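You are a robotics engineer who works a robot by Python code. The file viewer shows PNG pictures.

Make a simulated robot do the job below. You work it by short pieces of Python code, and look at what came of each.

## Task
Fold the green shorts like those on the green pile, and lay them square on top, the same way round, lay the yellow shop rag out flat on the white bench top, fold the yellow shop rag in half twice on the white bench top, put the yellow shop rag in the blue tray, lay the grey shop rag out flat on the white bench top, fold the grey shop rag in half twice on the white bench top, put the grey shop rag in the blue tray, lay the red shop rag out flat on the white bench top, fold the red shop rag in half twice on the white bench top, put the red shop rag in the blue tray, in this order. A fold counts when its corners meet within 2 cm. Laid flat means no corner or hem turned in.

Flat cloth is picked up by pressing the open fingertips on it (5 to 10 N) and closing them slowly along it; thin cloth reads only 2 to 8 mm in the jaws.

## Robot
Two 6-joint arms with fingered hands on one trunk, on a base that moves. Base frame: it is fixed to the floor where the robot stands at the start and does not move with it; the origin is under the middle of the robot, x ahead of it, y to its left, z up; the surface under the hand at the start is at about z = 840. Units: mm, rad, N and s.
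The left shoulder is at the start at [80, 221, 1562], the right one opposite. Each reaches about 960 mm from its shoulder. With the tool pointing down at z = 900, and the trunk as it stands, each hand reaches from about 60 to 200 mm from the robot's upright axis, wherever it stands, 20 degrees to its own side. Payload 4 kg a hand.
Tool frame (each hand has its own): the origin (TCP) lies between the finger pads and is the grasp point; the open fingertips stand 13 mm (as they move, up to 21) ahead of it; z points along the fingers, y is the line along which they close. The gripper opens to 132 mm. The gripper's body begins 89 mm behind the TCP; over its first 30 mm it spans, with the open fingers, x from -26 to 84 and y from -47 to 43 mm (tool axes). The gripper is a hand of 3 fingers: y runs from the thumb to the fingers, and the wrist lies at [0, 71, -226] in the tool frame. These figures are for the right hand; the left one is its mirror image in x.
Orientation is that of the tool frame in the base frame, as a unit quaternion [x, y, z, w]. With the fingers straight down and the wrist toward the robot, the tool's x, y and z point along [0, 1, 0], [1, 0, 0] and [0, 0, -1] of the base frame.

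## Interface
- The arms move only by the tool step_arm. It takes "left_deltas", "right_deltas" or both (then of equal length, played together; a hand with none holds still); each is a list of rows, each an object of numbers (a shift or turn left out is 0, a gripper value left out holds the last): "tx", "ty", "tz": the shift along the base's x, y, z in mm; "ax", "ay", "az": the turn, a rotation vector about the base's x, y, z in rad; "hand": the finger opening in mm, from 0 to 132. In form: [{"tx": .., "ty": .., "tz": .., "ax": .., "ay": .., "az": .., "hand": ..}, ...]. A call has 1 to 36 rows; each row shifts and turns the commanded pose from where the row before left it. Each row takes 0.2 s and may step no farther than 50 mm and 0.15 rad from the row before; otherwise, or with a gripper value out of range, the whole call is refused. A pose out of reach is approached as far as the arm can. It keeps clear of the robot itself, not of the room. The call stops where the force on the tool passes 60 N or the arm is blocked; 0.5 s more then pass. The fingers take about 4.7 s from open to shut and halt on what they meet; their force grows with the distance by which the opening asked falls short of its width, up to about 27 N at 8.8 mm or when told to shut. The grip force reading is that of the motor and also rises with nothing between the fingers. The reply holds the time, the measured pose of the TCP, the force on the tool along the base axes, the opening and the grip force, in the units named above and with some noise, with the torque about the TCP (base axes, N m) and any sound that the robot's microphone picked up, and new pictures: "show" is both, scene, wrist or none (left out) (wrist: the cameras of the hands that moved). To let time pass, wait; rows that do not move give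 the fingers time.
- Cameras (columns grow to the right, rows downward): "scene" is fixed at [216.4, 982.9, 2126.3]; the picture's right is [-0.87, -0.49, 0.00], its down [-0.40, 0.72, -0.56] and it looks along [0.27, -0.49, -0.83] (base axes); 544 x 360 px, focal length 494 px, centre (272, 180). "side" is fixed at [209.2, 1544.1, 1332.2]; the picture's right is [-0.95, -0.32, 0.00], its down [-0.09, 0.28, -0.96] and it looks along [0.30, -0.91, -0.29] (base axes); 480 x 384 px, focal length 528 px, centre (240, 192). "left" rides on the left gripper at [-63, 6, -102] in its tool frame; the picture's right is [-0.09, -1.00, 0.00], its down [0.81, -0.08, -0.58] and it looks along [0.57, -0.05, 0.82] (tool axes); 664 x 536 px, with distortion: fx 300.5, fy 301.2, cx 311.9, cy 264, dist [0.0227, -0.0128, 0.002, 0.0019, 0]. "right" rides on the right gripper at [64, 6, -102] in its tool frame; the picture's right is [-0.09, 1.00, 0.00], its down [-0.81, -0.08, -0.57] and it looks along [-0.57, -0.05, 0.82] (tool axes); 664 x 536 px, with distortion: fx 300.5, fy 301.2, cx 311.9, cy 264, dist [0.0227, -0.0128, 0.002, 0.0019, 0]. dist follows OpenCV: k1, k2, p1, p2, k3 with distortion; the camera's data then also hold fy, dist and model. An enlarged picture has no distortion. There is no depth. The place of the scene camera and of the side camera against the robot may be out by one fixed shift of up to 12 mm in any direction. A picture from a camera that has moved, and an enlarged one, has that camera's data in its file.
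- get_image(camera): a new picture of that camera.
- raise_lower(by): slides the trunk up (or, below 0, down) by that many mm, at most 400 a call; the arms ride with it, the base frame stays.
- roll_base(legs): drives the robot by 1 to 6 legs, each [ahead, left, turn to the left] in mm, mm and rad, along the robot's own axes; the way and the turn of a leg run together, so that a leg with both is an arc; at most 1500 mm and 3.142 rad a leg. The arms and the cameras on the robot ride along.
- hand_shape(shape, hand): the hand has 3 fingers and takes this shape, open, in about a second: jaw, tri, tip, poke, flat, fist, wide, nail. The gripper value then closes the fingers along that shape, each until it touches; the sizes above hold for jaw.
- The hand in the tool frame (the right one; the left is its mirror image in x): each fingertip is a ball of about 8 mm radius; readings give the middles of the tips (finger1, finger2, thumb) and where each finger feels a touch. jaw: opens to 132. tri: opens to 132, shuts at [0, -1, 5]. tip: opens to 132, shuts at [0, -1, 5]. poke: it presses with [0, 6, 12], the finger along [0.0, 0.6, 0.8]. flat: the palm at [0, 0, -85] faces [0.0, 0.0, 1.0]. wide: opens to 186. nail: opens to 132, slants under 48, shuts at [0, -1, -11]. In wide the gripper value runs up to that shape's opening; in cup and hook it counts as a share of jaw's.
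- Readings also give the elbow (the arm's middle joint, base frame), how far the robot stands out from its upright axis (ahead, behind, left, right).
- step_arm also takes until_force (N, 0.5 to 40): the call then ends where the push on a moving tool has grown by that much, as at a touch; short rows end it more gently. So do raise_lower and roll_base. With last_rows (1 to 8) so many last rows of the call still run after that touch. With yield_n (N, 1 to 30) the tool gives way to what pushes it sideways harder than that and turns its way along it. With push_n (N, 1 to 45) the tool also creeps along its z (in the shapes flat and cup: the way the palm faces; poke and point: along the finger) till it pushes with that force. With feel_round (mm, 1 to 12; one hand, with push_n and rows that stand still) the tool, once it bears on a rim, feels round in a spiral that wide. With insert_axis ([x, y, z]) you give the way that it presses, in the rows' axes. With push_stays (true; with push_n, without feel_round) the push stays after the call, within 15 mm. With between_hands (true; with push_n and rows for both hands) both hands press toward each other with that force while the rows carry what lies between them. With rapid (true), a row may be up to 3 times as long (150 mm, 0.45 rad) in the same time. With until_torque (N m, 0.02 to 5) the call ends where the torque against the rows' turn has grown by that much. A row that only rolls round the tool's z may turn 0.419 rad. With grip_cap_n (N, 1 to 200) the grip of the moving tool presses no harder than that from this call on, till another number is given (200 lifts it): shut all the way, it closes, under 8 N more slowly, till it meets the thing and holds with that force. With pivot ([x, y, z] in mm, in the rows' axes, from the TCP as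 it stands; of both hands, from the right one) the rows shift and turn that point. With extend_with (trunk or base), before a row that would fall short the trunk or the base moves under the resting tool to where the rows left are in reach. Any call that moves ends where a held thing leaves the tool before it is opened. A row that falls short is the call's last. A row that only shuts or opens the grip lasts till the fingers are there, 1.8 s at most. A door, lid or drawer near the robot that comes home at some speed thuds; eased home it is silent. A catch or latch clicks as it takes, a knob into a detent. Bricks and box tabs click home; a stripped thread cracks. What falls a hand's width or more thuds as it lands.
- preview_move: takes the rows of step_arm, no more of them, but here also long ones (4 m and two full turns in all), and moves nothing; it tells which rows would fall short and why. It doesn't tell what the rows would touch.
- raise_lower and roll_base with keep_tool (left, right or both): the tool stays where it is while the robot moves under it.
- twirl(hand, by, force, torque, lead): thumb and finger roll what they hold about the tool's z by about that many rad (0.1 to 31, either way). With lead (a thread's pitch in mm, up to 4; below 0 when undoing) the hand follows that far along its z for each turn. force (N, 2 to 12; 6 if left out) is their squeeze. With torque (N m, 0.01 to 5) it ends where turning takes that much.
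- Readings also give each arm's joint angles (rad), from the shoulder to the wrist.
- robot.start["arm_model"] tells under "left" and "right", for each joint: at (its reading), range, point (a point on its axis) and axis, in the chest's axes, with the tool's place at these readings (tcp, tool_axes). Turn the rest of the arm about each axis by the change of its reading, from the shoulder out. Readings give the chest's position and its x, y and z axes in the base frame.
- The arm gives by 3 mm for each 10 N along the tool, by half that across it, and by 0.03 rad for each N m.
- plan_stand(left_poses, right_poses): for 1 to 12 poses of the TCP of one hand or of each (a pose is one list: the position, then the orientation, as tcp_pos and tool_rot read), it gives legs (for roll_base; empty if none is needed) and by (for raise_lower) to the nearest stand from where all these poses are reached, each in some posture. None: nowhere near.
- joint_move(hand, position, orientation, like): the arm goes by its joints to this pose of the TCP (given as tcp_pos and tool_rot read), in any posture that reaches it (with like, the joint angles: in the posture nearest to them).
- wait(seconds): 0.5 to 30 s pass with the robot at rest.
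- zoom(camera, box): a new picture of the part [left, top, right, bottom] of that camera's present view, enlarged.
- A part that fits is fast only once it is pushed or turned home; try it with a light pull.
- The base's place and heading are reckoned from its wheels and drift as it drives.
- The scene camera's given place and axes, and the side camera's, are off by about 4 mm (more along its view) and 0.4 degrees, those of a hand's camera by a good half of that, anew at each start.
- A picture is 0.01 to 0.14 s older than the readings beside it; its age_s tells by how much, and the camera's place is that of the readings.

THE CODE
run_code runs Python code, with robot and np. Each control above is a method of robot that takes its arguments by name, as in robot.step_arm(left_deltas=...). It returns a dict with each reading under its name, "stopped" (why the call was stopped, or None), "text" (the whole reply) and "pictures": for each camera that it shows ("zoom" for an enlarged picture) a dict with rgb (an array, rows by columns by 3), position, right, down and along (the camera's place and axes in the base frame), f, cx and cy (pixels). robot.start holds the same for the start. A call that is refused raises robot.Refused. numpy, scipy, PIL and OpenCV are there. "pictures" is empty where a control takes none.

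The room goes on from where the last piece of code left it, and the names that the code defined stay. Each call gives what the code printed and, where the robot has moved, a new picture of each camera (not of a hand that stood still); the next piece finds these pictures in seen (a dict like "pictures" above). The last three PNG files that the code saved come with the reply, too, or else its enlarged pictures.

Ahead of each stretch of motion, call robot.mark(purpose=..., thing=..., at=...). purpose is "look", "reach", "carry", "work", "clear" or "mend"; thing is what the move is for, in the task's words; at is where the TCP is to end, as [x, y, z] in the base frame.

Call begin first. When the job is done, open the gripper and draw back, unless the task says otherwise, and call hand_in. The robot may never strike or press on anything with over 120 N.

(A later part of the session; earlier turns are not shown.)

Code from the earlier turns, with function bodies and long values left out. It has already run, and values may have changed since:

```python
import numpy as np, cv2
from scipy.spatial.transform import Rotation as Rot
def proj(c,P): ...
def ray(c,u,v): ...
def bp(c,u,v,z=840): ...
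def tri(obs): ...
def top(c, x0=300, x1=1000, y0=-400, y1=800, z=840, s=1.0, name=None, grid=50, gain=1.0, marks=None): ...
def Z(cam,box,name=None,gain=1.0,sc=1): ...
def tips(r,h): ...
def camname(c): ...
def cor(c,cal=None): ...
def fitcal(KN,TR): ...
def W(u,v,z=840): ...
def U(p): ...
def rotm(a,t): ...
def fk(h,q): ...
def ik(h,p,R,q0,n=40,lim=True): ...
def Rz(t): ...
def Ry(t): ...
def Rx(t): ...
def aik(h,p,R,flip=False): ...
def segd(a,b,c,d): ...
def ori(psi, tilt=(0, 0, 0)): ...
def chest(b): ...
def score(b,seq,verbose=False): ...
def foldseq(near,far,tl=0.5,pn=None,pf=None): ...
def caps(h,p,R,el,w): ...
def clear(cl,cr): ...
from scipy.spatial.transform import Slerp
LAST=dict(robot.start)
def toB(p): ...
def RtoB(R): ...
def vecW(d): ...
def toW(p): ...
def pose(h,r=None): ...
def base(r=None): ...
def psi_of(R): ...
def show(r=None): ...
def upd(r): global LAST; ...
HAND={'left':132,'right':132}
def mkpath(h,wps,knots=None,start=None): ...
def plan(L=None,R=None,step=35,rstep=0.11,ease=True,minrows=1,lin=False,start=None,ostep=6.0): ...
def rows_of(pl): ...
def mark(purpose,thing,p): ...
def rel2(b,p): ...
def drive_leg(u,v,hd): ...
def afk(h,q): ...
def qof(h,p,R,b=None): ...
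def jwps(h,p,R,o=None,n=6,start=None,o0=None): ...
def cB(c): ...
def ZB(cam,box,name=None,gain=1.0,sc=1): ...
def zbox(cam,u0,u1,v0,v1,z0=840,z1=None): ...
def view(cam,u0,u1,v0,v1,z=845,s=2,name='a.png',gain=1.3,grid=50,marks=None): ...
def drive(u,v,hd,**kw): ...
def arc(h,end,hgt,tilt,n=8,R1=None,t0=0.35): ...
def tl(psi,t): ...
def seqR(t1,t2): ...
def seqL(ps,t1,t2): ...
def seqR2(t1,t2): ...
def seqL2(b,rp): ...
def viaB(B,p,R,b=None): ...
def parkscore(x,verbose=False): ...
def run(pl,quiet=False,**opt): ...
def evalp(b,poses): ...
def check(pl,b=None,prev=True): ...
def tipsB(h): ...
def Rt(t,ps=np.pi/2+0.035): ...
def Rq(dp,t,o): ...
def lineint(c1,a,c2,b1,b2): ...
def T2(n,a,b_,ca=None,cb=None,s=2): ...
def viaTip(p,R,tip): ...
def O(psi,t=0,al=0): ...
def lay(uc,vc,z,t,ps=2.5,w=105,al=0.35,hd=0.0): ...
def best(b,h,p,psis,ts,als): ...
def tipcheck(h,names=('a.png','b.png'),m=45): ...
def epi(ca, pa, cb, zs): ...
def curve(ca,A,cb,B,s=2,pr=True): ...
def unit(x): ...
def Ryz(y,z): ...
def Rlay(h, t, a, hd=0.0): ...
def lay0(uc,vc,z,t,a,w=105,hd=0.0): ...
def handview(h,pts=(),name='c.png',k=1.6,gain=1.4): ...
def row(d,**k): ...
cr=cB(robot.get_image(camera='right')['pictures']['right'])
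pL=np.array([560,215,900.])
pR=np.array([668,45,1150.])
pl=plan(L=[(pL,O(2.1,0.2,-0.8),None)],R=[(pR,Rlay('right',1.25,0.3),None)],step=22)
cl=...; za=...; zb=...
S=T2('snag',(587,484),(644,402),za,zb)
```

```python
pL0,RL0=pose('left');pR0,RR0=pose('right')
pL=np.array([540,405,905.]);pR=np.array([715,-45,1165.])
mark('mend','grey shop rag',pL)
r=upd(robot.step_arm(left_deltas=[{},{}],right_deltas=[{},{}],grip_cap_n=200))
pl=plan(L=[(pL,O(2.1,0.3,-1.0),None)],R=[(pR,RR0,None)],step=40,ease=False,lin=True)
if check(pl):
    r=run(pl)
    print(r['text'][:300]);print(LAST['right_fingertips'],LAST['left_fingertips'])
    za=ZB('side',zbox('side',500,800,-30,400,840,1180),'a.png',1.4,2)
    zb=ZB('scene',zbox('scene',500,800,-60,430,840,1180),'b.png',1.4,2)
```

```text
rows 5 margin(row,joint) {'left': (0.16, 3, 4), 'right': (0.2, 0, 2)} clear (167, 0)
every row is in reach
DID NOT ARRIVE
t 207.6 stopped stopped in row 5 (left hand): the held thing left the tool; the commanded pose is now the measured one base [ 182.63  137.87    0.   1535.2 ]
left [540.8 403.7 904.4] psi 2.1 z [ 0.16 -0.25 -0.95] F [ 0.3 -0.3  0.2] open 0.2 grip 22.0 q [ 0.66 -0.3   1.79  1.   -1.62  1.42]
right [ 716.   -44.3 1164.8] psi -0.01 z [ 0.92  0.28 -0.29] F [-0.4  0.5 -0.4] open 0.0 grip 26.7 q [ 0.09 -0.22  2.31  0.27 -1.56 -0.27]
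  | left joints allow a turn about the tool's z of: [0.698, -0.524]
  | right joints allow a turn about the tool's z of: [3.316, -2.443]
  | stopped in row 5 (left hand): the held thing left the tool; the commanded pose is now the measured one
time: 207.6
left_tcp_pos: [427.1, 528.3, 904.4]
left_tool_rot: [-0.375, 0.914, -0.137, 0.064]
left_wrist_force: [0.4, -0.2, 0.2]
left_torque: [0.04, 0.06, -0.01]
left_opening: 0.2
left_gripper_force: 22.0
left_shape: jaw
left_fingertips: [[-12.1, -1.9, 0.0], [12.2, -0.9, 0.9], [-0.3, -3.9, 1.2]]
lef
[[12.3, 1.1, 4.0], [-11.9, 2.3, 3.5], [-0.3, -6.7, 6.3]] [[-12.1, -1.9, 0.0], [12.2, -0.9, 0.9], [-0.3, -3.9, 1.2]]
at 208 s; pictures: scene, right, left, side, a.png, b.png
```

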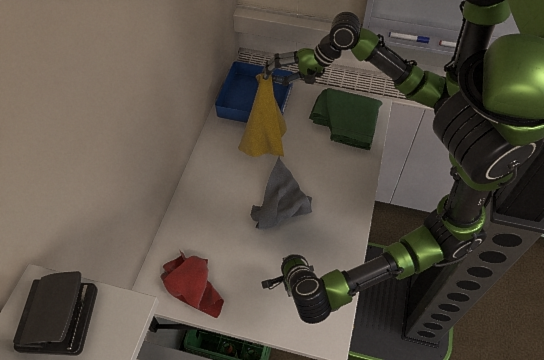

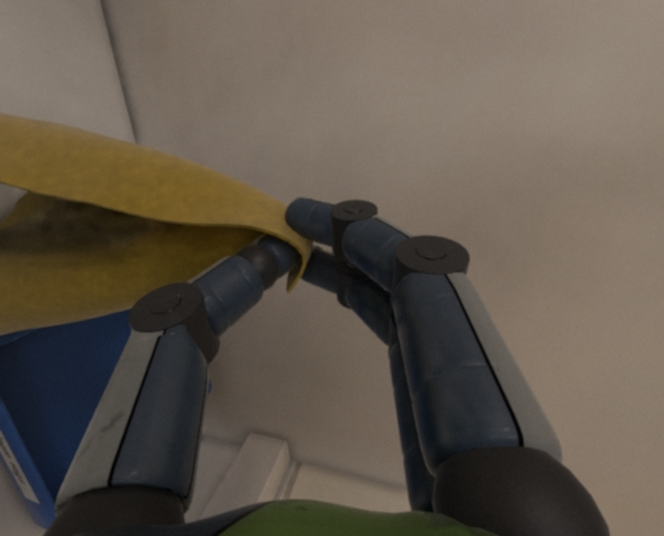

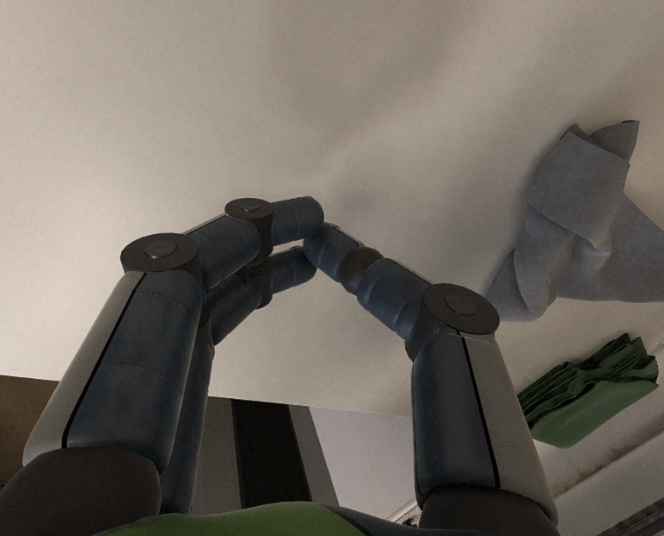

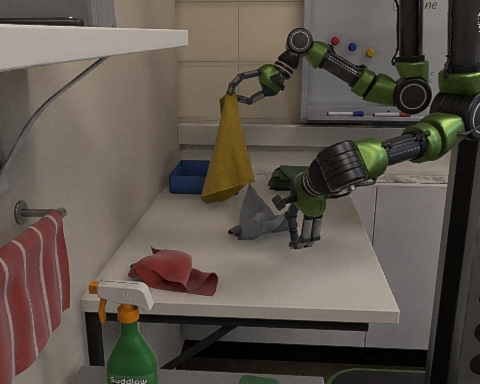

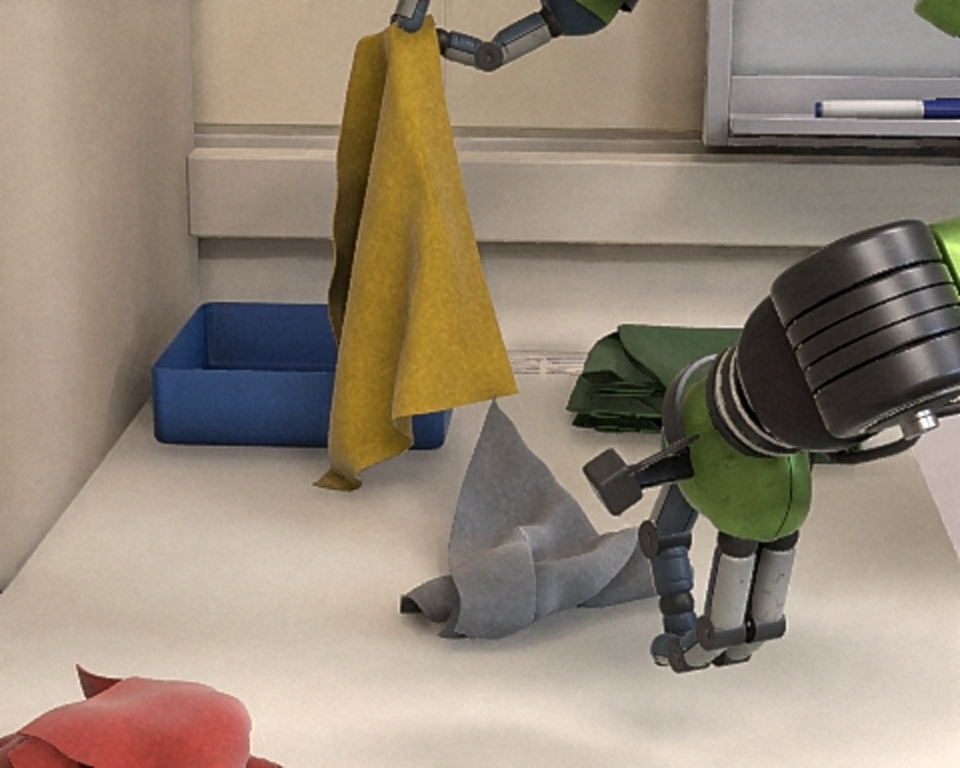

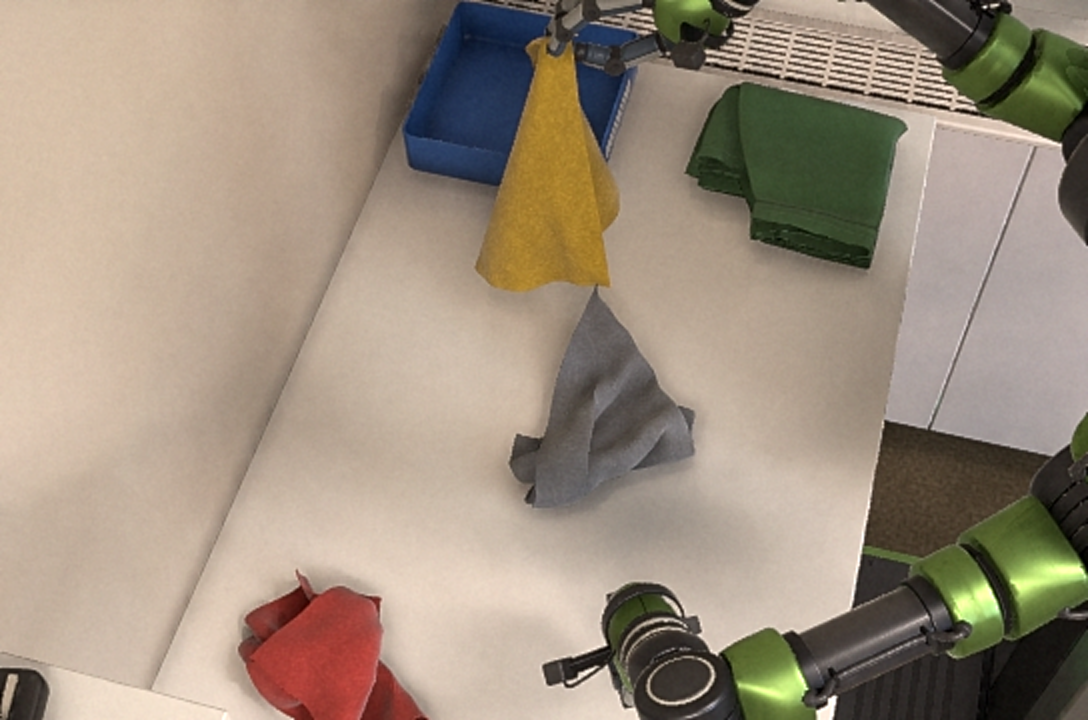

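```python
S=T2('snag',(495,399),(596,287),za,zb);T2('A',(517,393),(609,287),za,zb)
zs=ZB('side',zbox('side',560,720,20,150,850,960),'a.png',1.5,2)
zt=ZB('scene',zbox('scene',560,720,0,200,850,960),'b.png',1.4,2)
```

```text
snag [657.5  47.5 931.5] [0.9, 0.9]
A [643.7  47.7 936.1] [1.5, 1.5]
at 211 s; pictures: a.png, b.png
```

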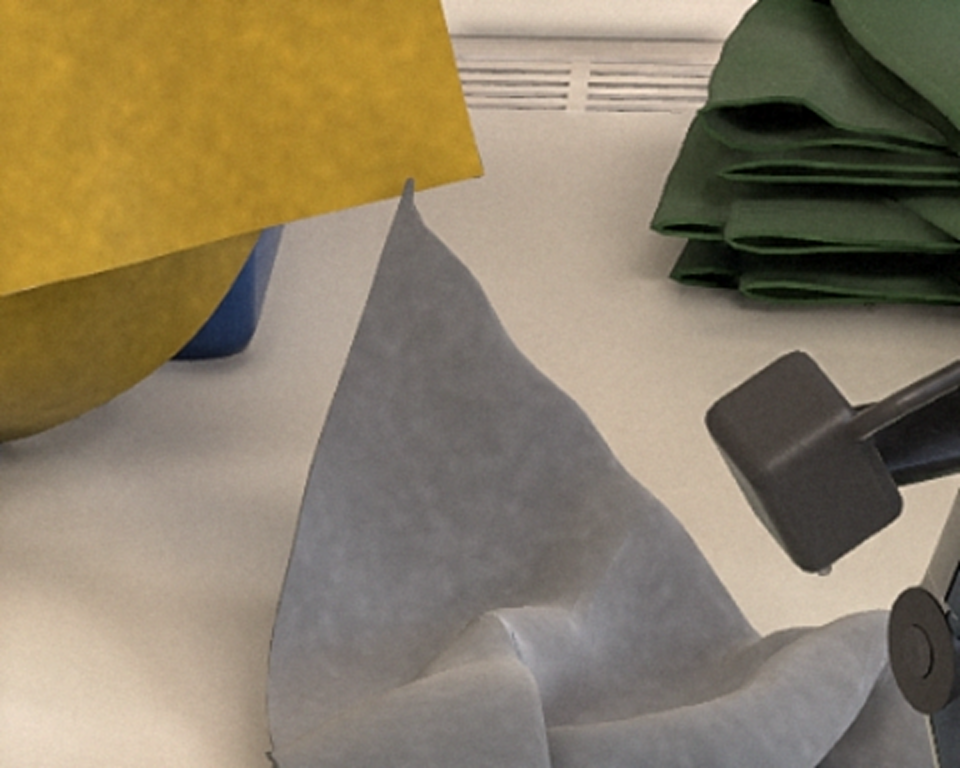

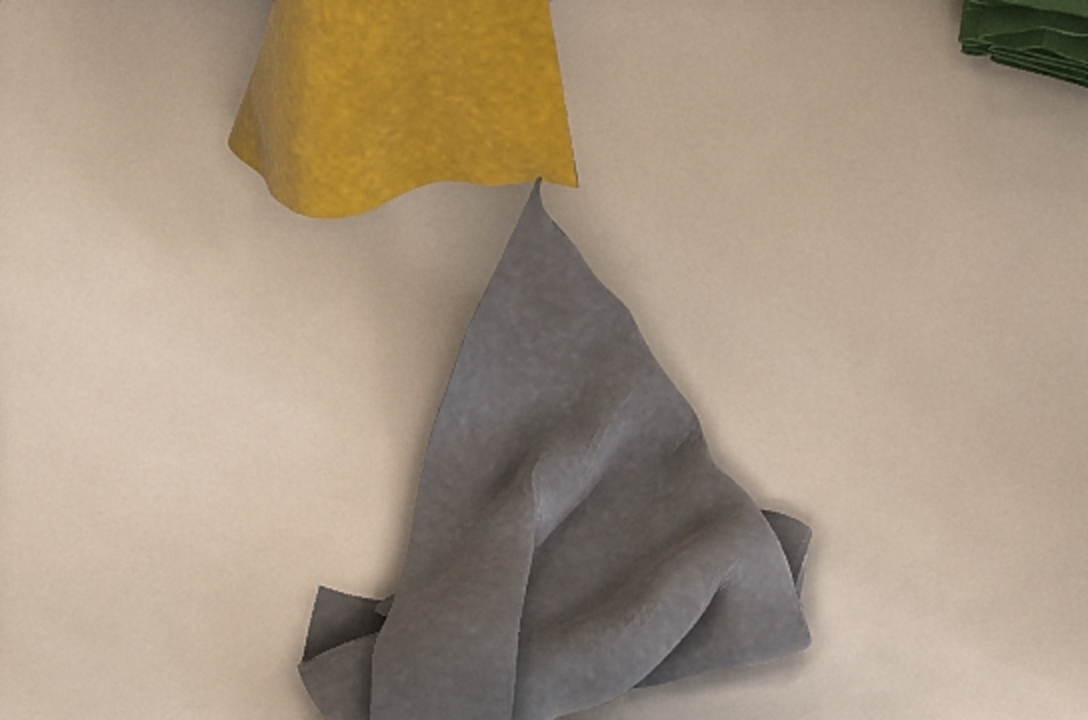

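```python
print('far');ef=curve(zs,[(408,180),(385,255),(360,325),(335,400),(310,480),(290,570),(275,650)],zt,[(539,178),(510,240),(480,300),(455,365),(432,430),(415,510),(400,590),(375,650)])
print('near');en=curve(zs,[(425,225),(470,270),(520,350),(580,405),(620,465),(680,525),(755,632)],zt,[(539,178),(548,215),(590,270),(628,310),(660,370),(695,415),(712,462),(760,510)])
```

```text
far
[408.0, 180.0] [[658.7, 52.5, 935.5]]
[385.0, 255.0] [[662.9, 57.8, 921.3]]
[360.0, 325.0] [[667.2, 67.9, 909.6], [657.6, 238.3, 962.0], [657.1, 246.0, 964.4]]
[335.0, 400.0] [[671.8, 73.6, 895.6], [663.9, 204.0, 937.2], [660.4, 262.9, 956.0]]
[310.0, 480.0] [[675.4, 93.7, 885.4], [670.8, 165.4, 909.1]]
[290.0, 570.0] [[679.3, 93.4, 866.4], [676.1, 141.6, 883.0]]
[275.0, 650.0] [[683.1, 79.6, 844.6], [679.8, 128.8, 862.2]]
near
[425.0, 225.0] [[655.3, 49.6, 925.3]]
[470.0, 270.0] [[645.8, 58.4, 918.7]]
[520.0, 350.0] [[635.5, 59.6, 902.6]]
[580.0, 405.0] [[623.2, 63.6, 892.6]]
[620.0, 465.0] [[614.9, 66.7, 881.2]]
[680.0, 525.0] [[602.6, 78.1, 872.7]]
[755.0, 632.0] [[587.2, 83.7, 852.6]]
at 211 s; pictures: none, as the robot has not moved
```

```python
ng=unit([-0.26,0.87,0.42]);Gp=np.array([653,65.5,903.])
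zg_=unit([0.80,0.12,-0.58]);Rg=Ryz(unit([-0.1,0.96,0.2]),zg_);G=Gp-4.5*zg_
print(Rg.round(2),Rg[:,1]@ng)
mark('mend','grey shop rag',G)
pre=G-50*zg_+[-8,-4,-12]
pl=plan(L=[(np.array([550,250,950.]),O(1.8,0.55,-0.5),20),(pre+[-15,35,8],Rg,34),(pre,Rg,34)],step=40,rstep=0.13)
if check(pl):
    run(pl)
    cl=handview('left',[Gp,(658.7,52.5,935.5),(635.5,59.6,902.6),(671.8,73.6,895.6)])
```

```text
[[-0.59 -0.04  0.8 ]
 [ 0.1   0.99  0.12]
 [-0.8   0.16 -0.58]] 0.9329401951855787
rows 13 margin(row,joint) {'left': (-0.02, 3, 4)} clear (132, 13)
left hand would fall short: row 3, 4, 5, 6, 7, 8, 9, 10, 11, 12, 13 (row 3: the arm would meet the robot's body; short by 24.0 mm and 0.07 rad; another posture of the arm reaches the last pose; with extend_with the robot looks for a place from which the rows are in reach)
at 211 s; pictures: scene, left, side
```

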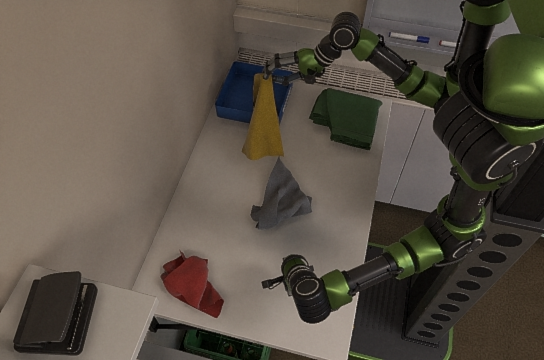

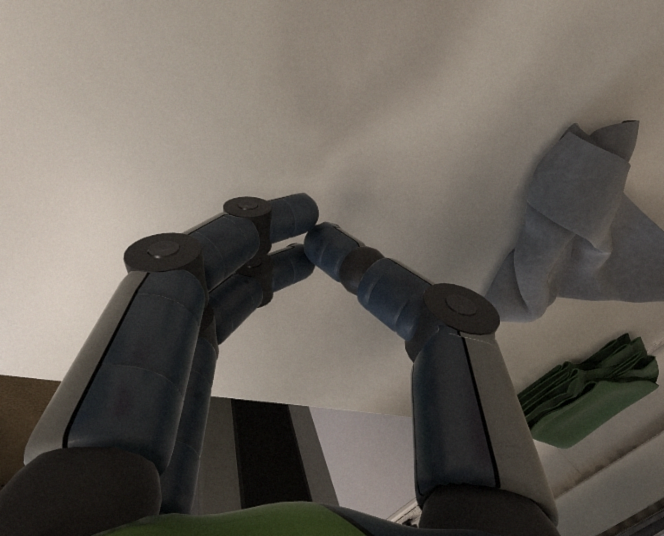

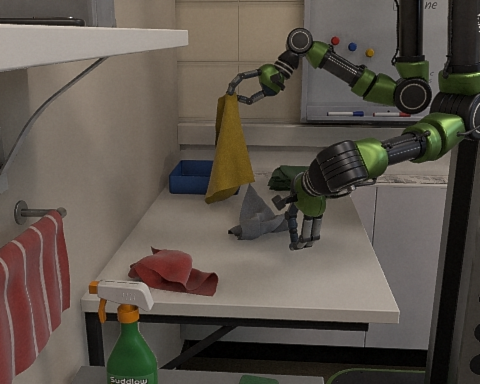

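```python
w=jwps('left',pre,Rg,34,n=6)
w=[(p+np.array([0,0,28*np.sin(np.pi*(i+1)/6)]),R,o) for i,(p,R,o) in enumerate(w)]
pl=plan(L=w,step=40,rstep=0.13);print(pl['left'][0].round())
if check(pl):
    run(pl)
    cl=handview('left',[Gp,(658.7,52.5,935.5),(635.5,59.6,902.6),(671.8,73.6,895.6)])
    za=ZB('side',zbox('side',560,720,20,150,850,960),'a.png',1.5,2)
```

```text
[[541. 404. 904.]
 [541. 401. 900.]
 [542. 396. 892.]
 [544. 387. 884.]
 [549. 379. 879.]
 [559. 369. 877.]
 [572. 355. 877.]
 [589. 336. 880.]
 [604. 310. 884.]
 [618. 278. 889.]
 [625. 244. 895.]
 [630. 205. 901.]
 [631. 167. 907.]
 [627. 130. 912.]
 [617.  93. 917.]
 [607.  68. 921.]
 [601.  55. 923.]]
rows 16 margin(row,joint) {'left': (0.31, 1, 4)} clear (132, 16)
every row is in reach
t 215.3 stopped None base [ 181.91  136.71    0.   1535.2 ]
left [600.3  53.9 922.6] psi 1.6 z [ 0.8   0.12 -0.58] F [ 2.9 -0.9  0.2] open 32.9 grip 0.1 q [-1.03 -0.17  1.58 -0.59 -0.51  2.59]
right [ 715.3  -45.3 1165. ] psi -0.01 z [ 0.92  0.28 -0.29] F [ 0.1 -0.1  0. ] open 0.0 grip 26.6 q [ 0.09 -0.22  2.31  0.26 -1.56 -0.27]
  | left joints allow a turn about the tool's z of: [5.934, 0.0]
at 215 s; pictures: scene, left, side, c.png, a.png
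```

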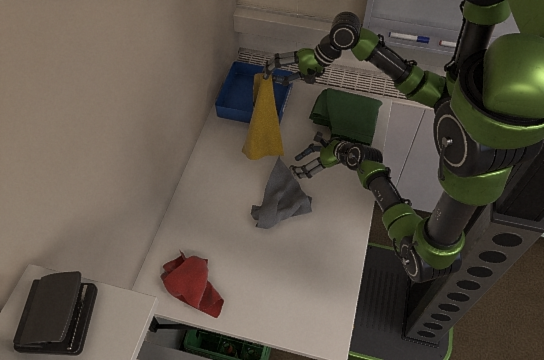

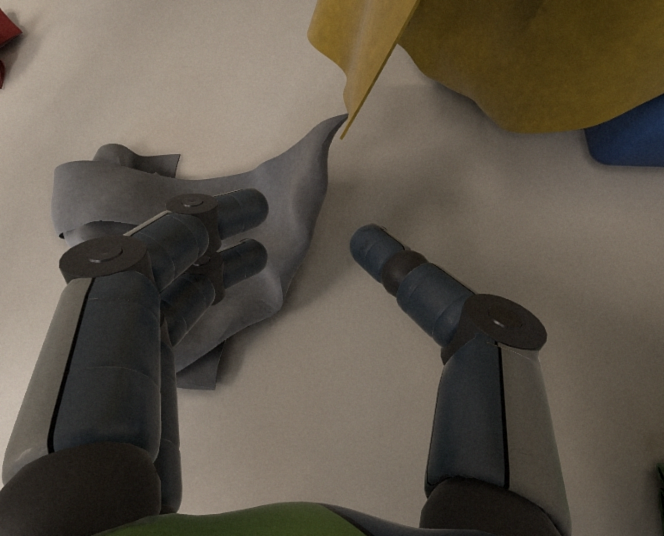

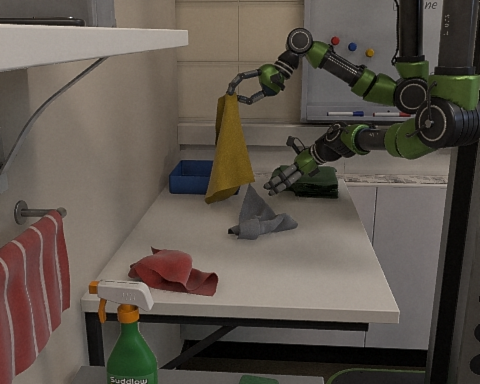

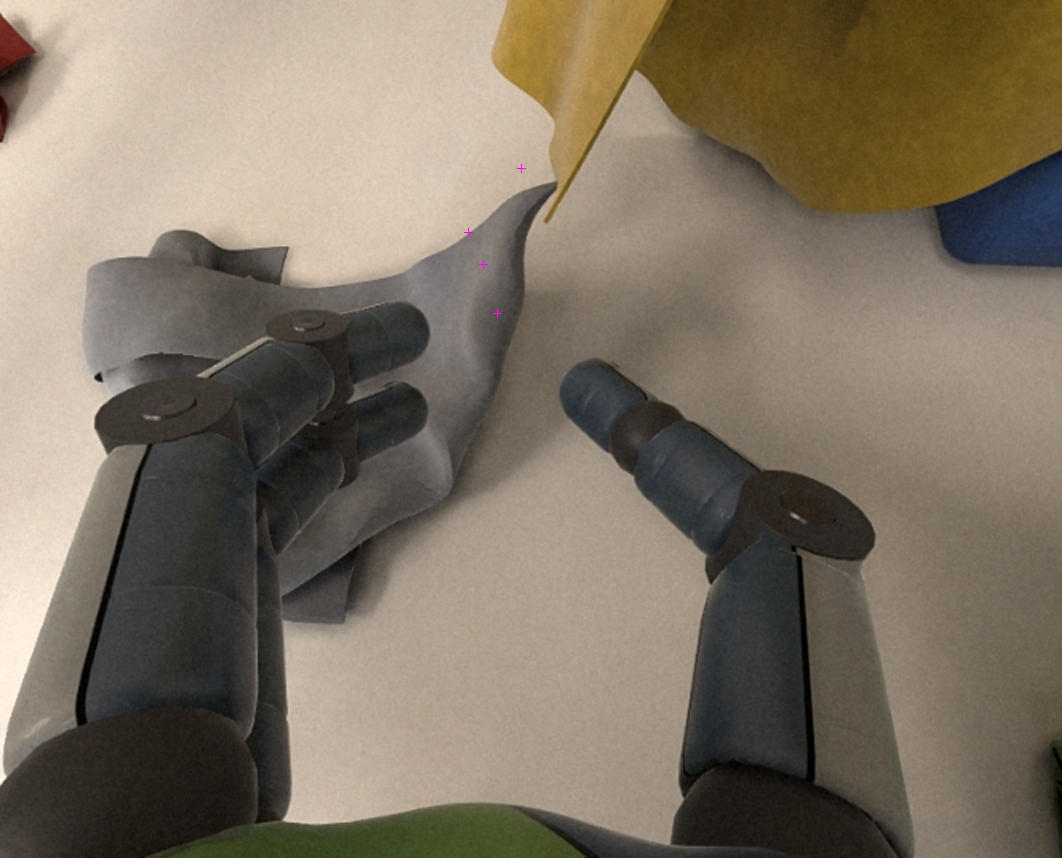

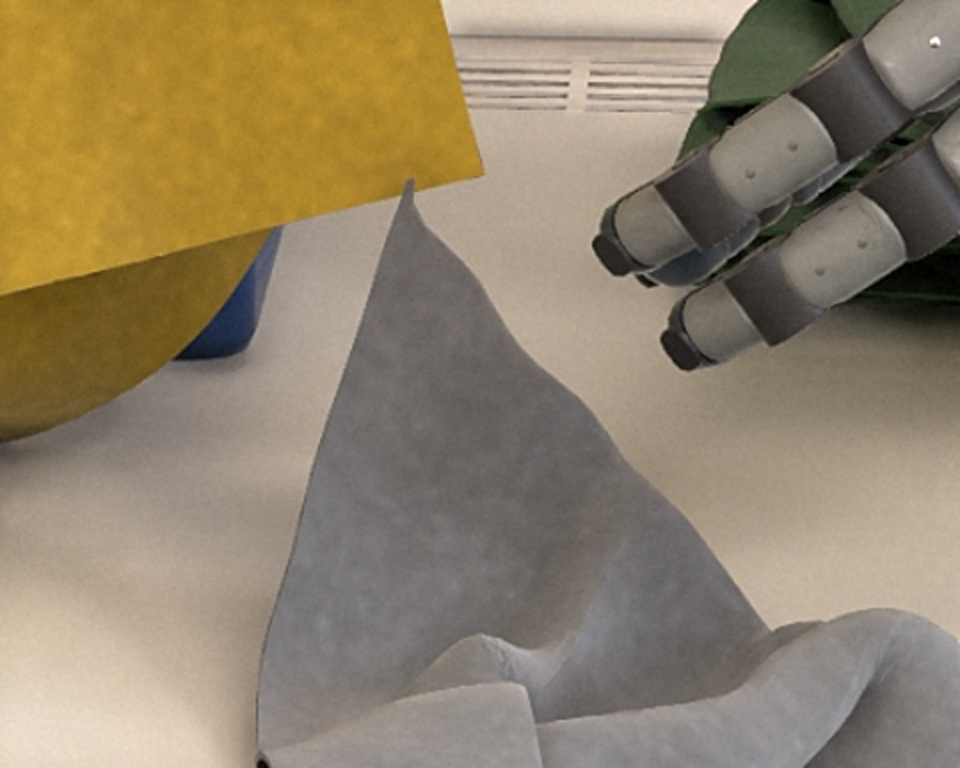

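```python
zl=ZB('left',[310,85,385,145],'a.png',2.0,1.5)
def dp(c,a,b): return None
print(tri([(za,410/2,179/2),(cl,556/1.6,184/1.6)]),tri([(za,484/2,175/2),(cl,547/1.6,221/1.6)]))
```

```text
(array([658.1,  43.2, 932.3]), [1.0, 1.0]) (array([643.4,  44.9, 934.4]), [0.5, 0.5])
at 215 s; pictures: a.png
```

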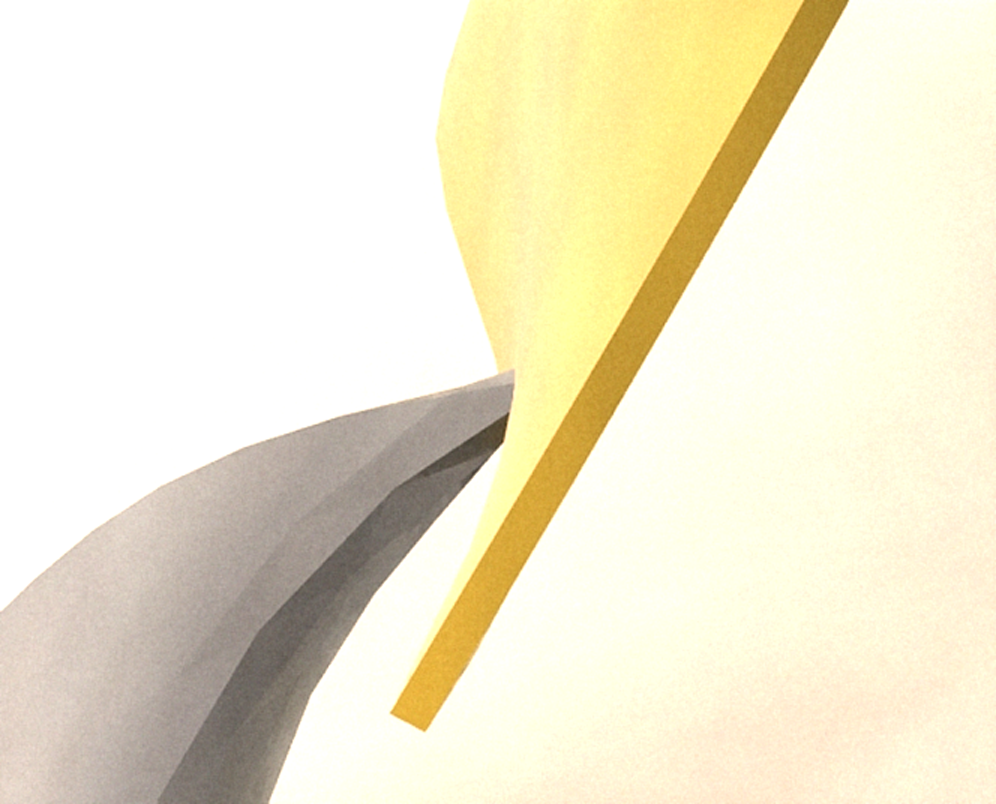

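```python
Gp=np.array([650,60,903.]);G=Gp-4.5*zg_
pl=plan(L=[(G,Rg,26)],step=20)
if check(pl):
    run(pl,quiet=True)
    r=upd(robot.step_arm(left_deltas=[{'hand':0},{},{}],grip_cap_n=200));HAND['left']=0;show();print(r['left_fingertips'])
    cl=handview('left',[Gp])
    za=ZB('side',zbox('side',560,720,20,150,850,960),'a.png',1.5,2)
```

```text
rows 5 margin(row,joint) {'left': (0.44, 0, 5)} clear (132, 0)
every row is in reach
t 219.1 stopped None base [ 182.11  136.66    0.   1535.2 ]
left [647.5  59.5 906.5] psi 1.61 z [ 0.8   0.12 -0.58] F [ 2.9 -1.7  1.1] open 0.0 grip 26.9 q [-0.9  -0.1   1.46 -0.42 -0.41  2.38]
right [ 715.3  -45.3 1164.7] psi -0.01 z [ 0.92  0.28 -0.29] F [-0.4  0.8 -1.3] open 0.0 grip 27.1 q [ 0.09 -0.22  2.31  0.26 -1.56 -0.27]
  | left joints allow a turn about the tool's z of: [5.76, 0.0]
[[-11.7, 6.4, 6.1], [11.9, 7.2, 6.3], [1.2, -4.6, 5.7]]
at 220 s; pictures: scene, left, side, c.png, a.png
```

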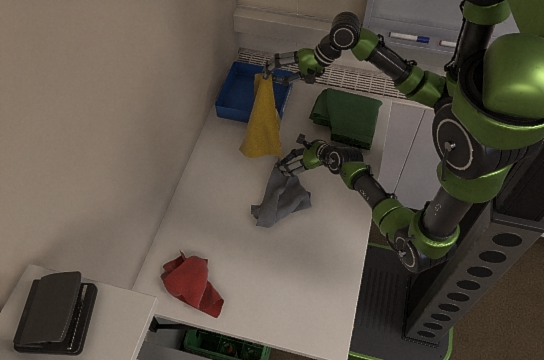

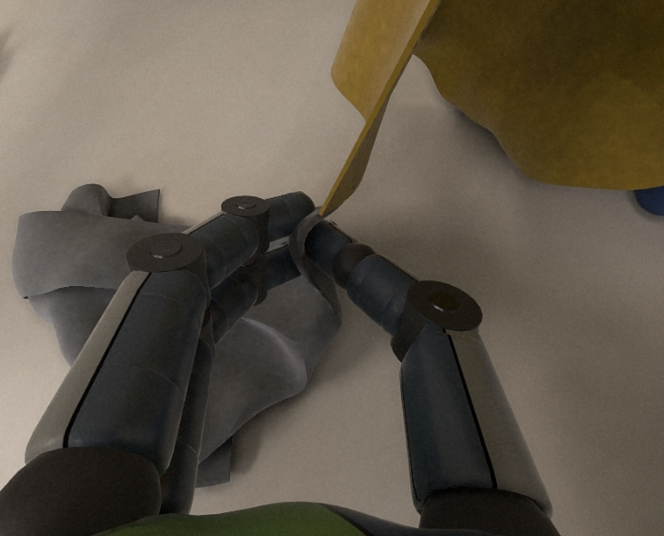

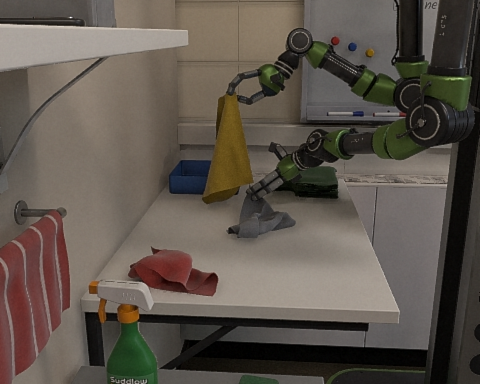

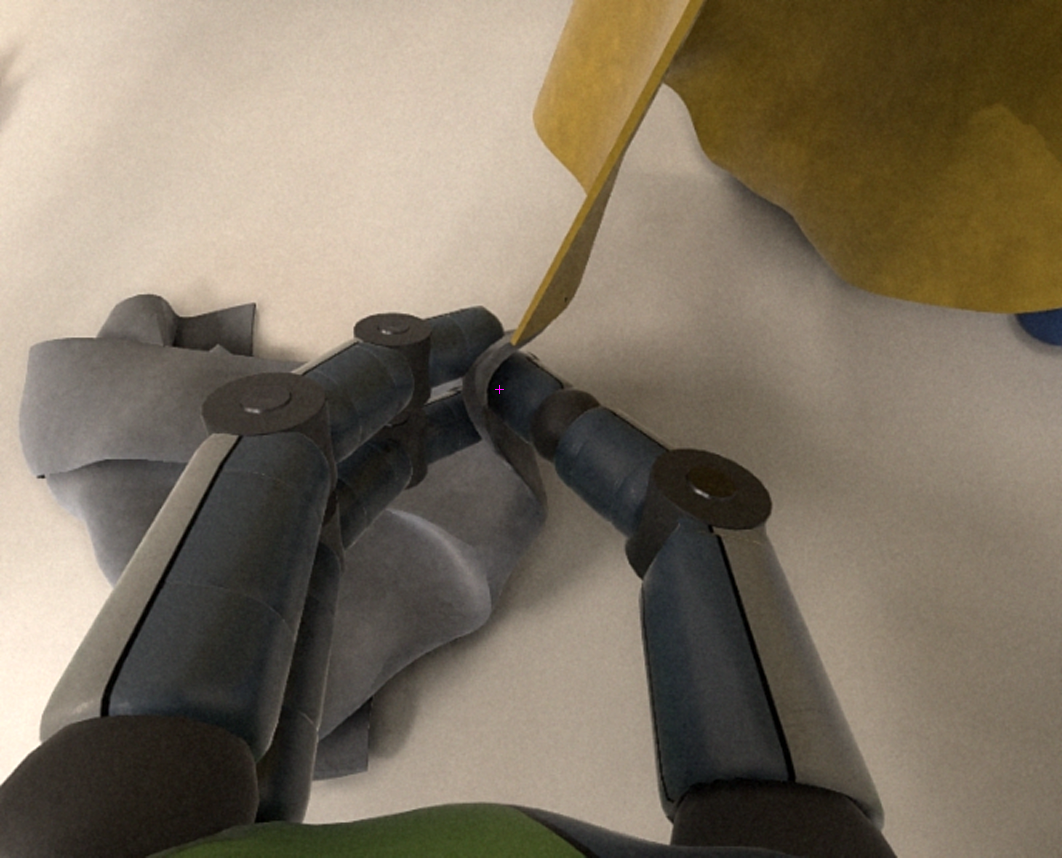

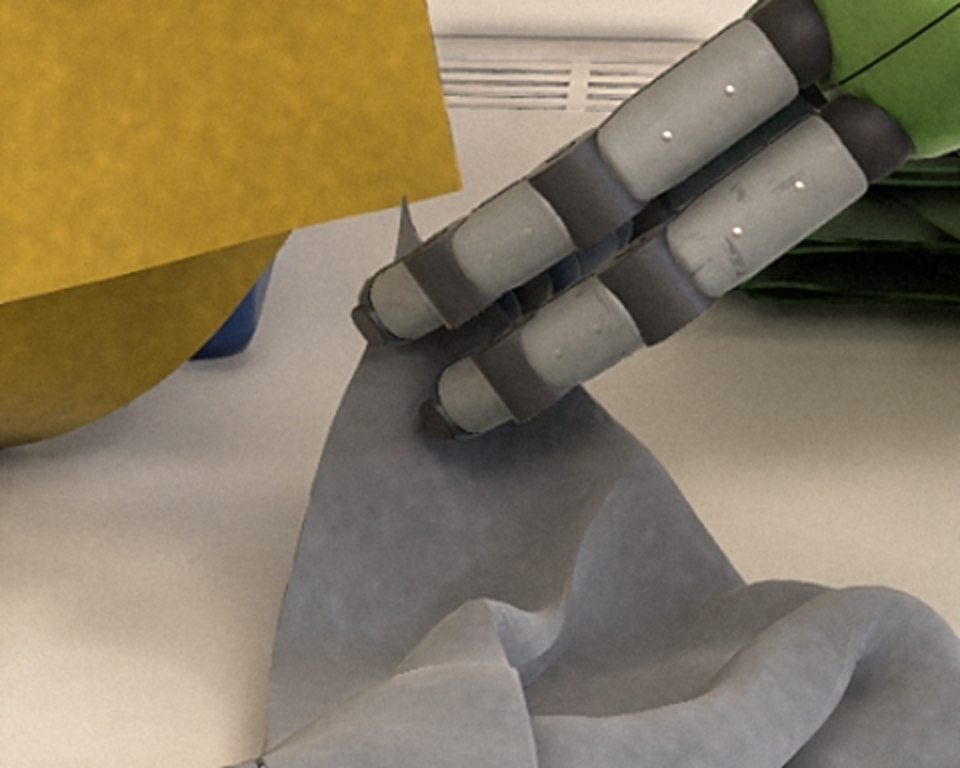

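```python
zl=ZB('left',[315,160,385,216],'a.png',2.6,1.5)
```

```text
at 220 s; pictures: a.png
```

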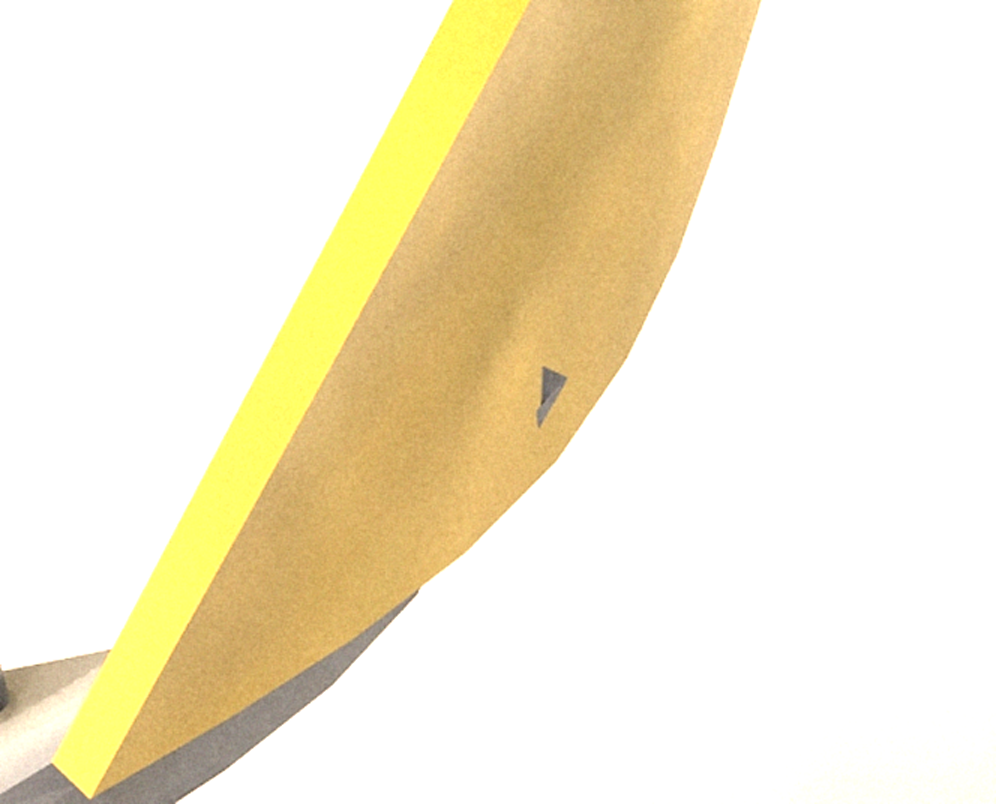

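```python
pR0,RR0=pose('right');e=unit([0.15,-0.8,0.58])
zz=unit([0.88,-0.1,-0.45]);zz=unit(zz-e*(zz@e));Rs=np.stack([-e,np.cross(zz,-e),zz],1)
p1=pR0-268*e;p2=pR0-445*e
mark('mend','grey shop rag',p2)
sl=Slerp([0,1],Rot.from_matrix([pose('left')[1],Rs]));d0=unit(pose('left')[0]-pR0)
pl=plan(L=[(pR0+268*unit(d0-e),sl(0.5).as_matrix(),None),(p1,Rs,None)],step=30,rstep=0.13)
pl2=plan(L=[(p2,Rs,None)],step=45,ease=False,lin=True,start={'left':(p1,Rs)})
print(p1,p2);check(pl2,prev=False)
if check(pl):
    run(pl)
    r=run(pl2);print(LAST['right_fingertips'],LAST['left_fingertips'])
    za=ZB('side',zbox('side',560,800,-30,330,840,1180),'a.png',1.4,2)
    zb=ZB('scene',zbox('scene',560,800,-60,360,840,1180),'b.png',1.4,2)
```

```text
[ 675.05977     169.20444706 1009.1744374 ] [648.49515544 310.88239137 906.45792778]
rows 4 margin(row,joint) {'left': (0.26, 4, 1)} clear (139, 0)
rows 9 margin(row,joint) {'left': (0.62, 9, 2)} clear (127, 5)
every row is in reach
t 222.7 stopped None base [ 182.01  137.1     0.   1535.2 ]
left [ 674.4  169.5 1008.7] psi 0.95 z [ 0.89 -0.14 -0.42] F [ 3.3 -2.4  3.4] open 0.0 grip 27.0 q [-0.45 -0.3   1.95  0.31 -1.02  0.66]
right [ 715.3  -45.  1165.1] psi -0.01 z [ 0.92  0.28 -0.29] F [-0.1  0.3 -0.1] open 0.0 grip 27.1 q [ 0.09 -0.22  2.31  0.26 -1.56 -0.27]
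  | left joints allow a turn about the tool's z of: [4.189, -1.396]
DID NOT ARRIVE
t 224.1 stopped stopped in row 4 (left hand): the force on the tool passed its limit at 65 N (the readings are from after the stop); the commanded pose is now the measured one base [ 181.72  137.18    0.   1535.2 ]
left [662.2 272.3 940.8] psi 0.95 z [ 0.9  -0.17 -0.39] F [ 2.7 -2.9  2.4] open 0.0 grip 26.9 q [-0.03 -0.38  1.79  0.63 -0.98  0.04]
right [ 708.9  -27.3 1148.2] psi -0.01 z [ 0.9   0.31 -0.31] F [ 0.1 -0.2  0.3] open 0.0 grip 26.7 q [ 0.05 -0.24  2.29  0.27 -1.55 -0.26]
  | left joints allow a turn about the tool's z of: [3.665, -2.094]
  | stops so far: 1, the hardest at 65 N
  | stopped in row 4 (left hand): the force on the tool passed its limit at 65 N (the readings are from after the stop); the commanded pose is now the measured one
[[10.9, -7.3, -0.8], [-12.3, -4.3, 1.8], [0.4, 4.1, 1.8]] [[-12.4, 11.0, 6.3], [11.9, 8.9, 5.7], [1.2, -4.6, 5.7]]
at 225 s; hardest force stop 65 N; pictures: scene, right, left, side, a.png, b.png
```

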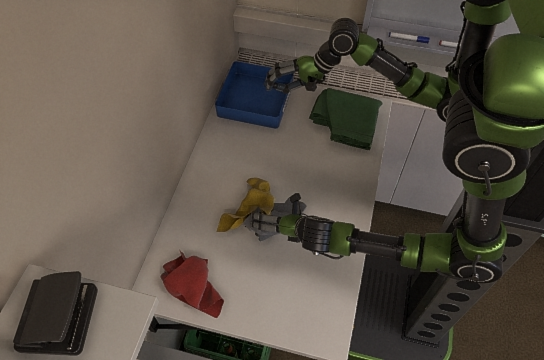

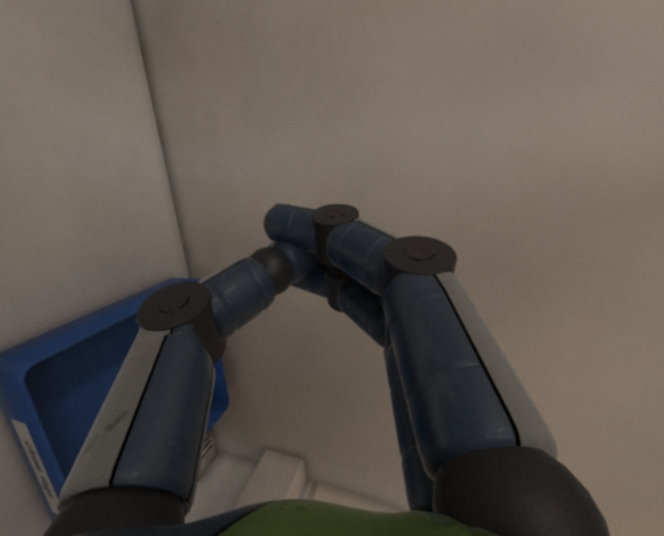

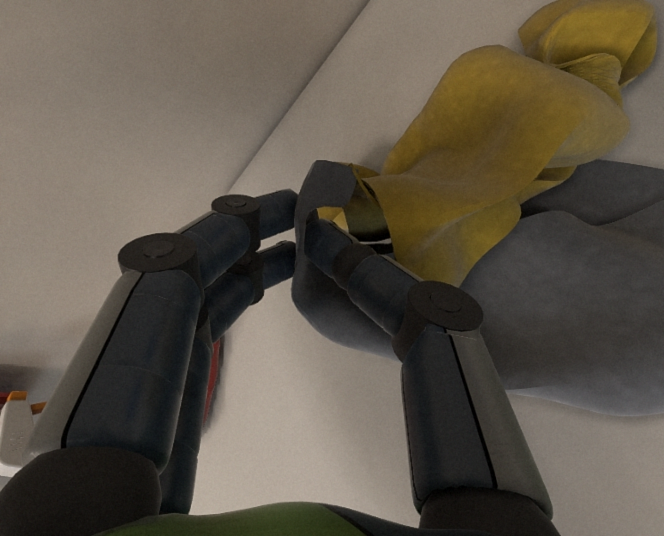

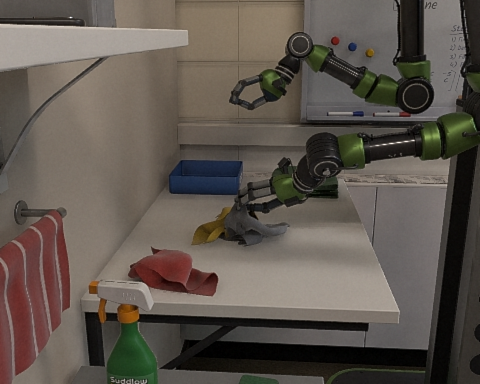

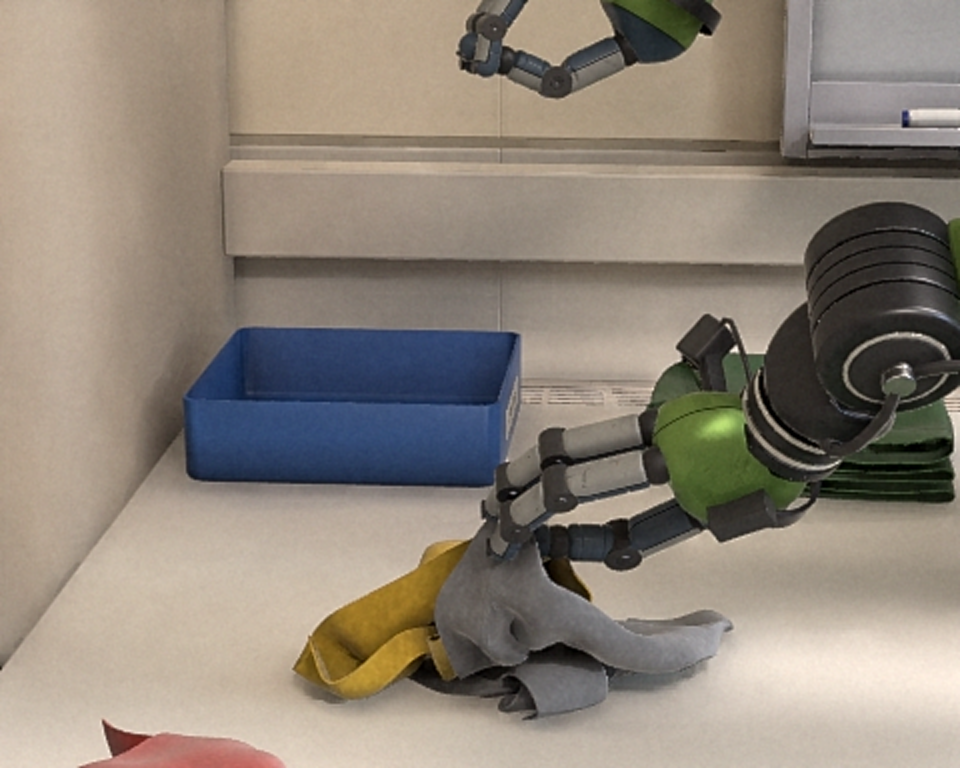

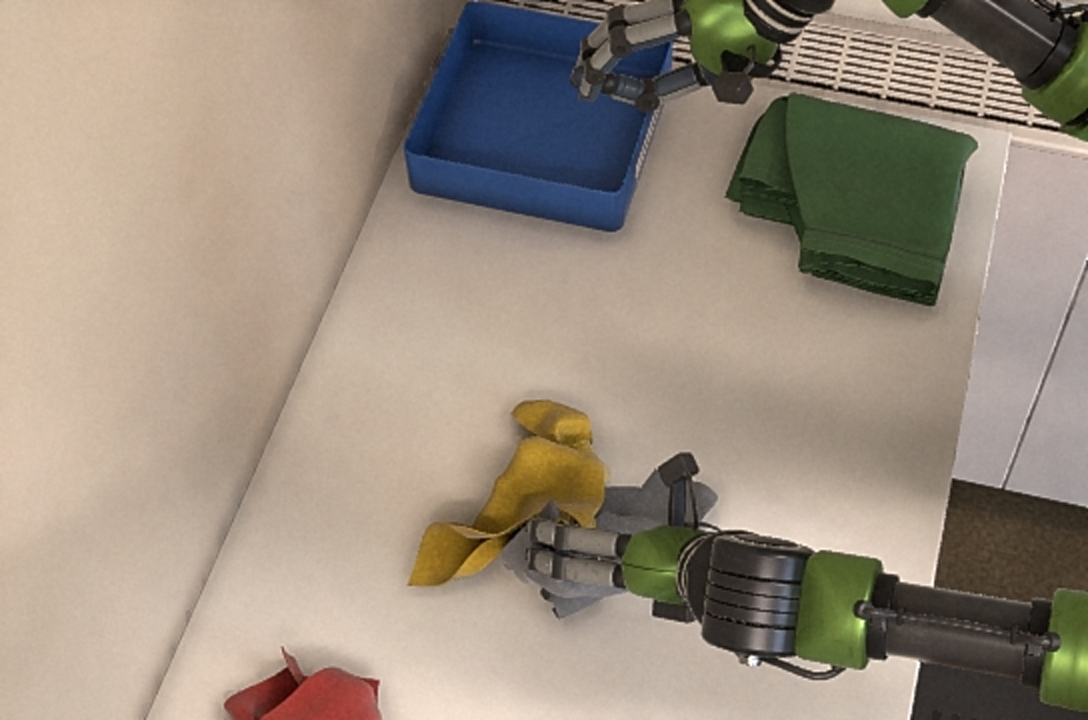

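```python
zl=ZB('left',[270,120,450,265],'a.png',2.0,1.5)
cl=handview('left',[],gain=1.6)
print(r['text'][-600:])
```

```text
54, -0.239, 0.0, 2.29, 0.271, -1.553, -0.262]
right_elbow: [226.0, -24.0, 1162.0]
left joints allow a turn about the tool's z of: [3.665, -2.094]
trunk travel left (down, up): [-788.0, 52.0]
robot x, y, heading: [144.3, 182.3, 0.249]
stands out: [540.0, 290.0, 300.0, 300.0]
chest position: [145.8, 180.7, 1535.2]
chest axes: [[0.9684, 0.2494, -0.0009], [-0.2494, 0.9684, 0.0001], [0.0009, 0.0002, 1.0]]
stops so far: 1, the hardest at 65 N
stopped in row 4 (left hand): the force on the tool passed its limit at 65 N (the readings are from after the stop); the commanded pose is now the measured one
at 225 s; pictures: a.png, c.png
```

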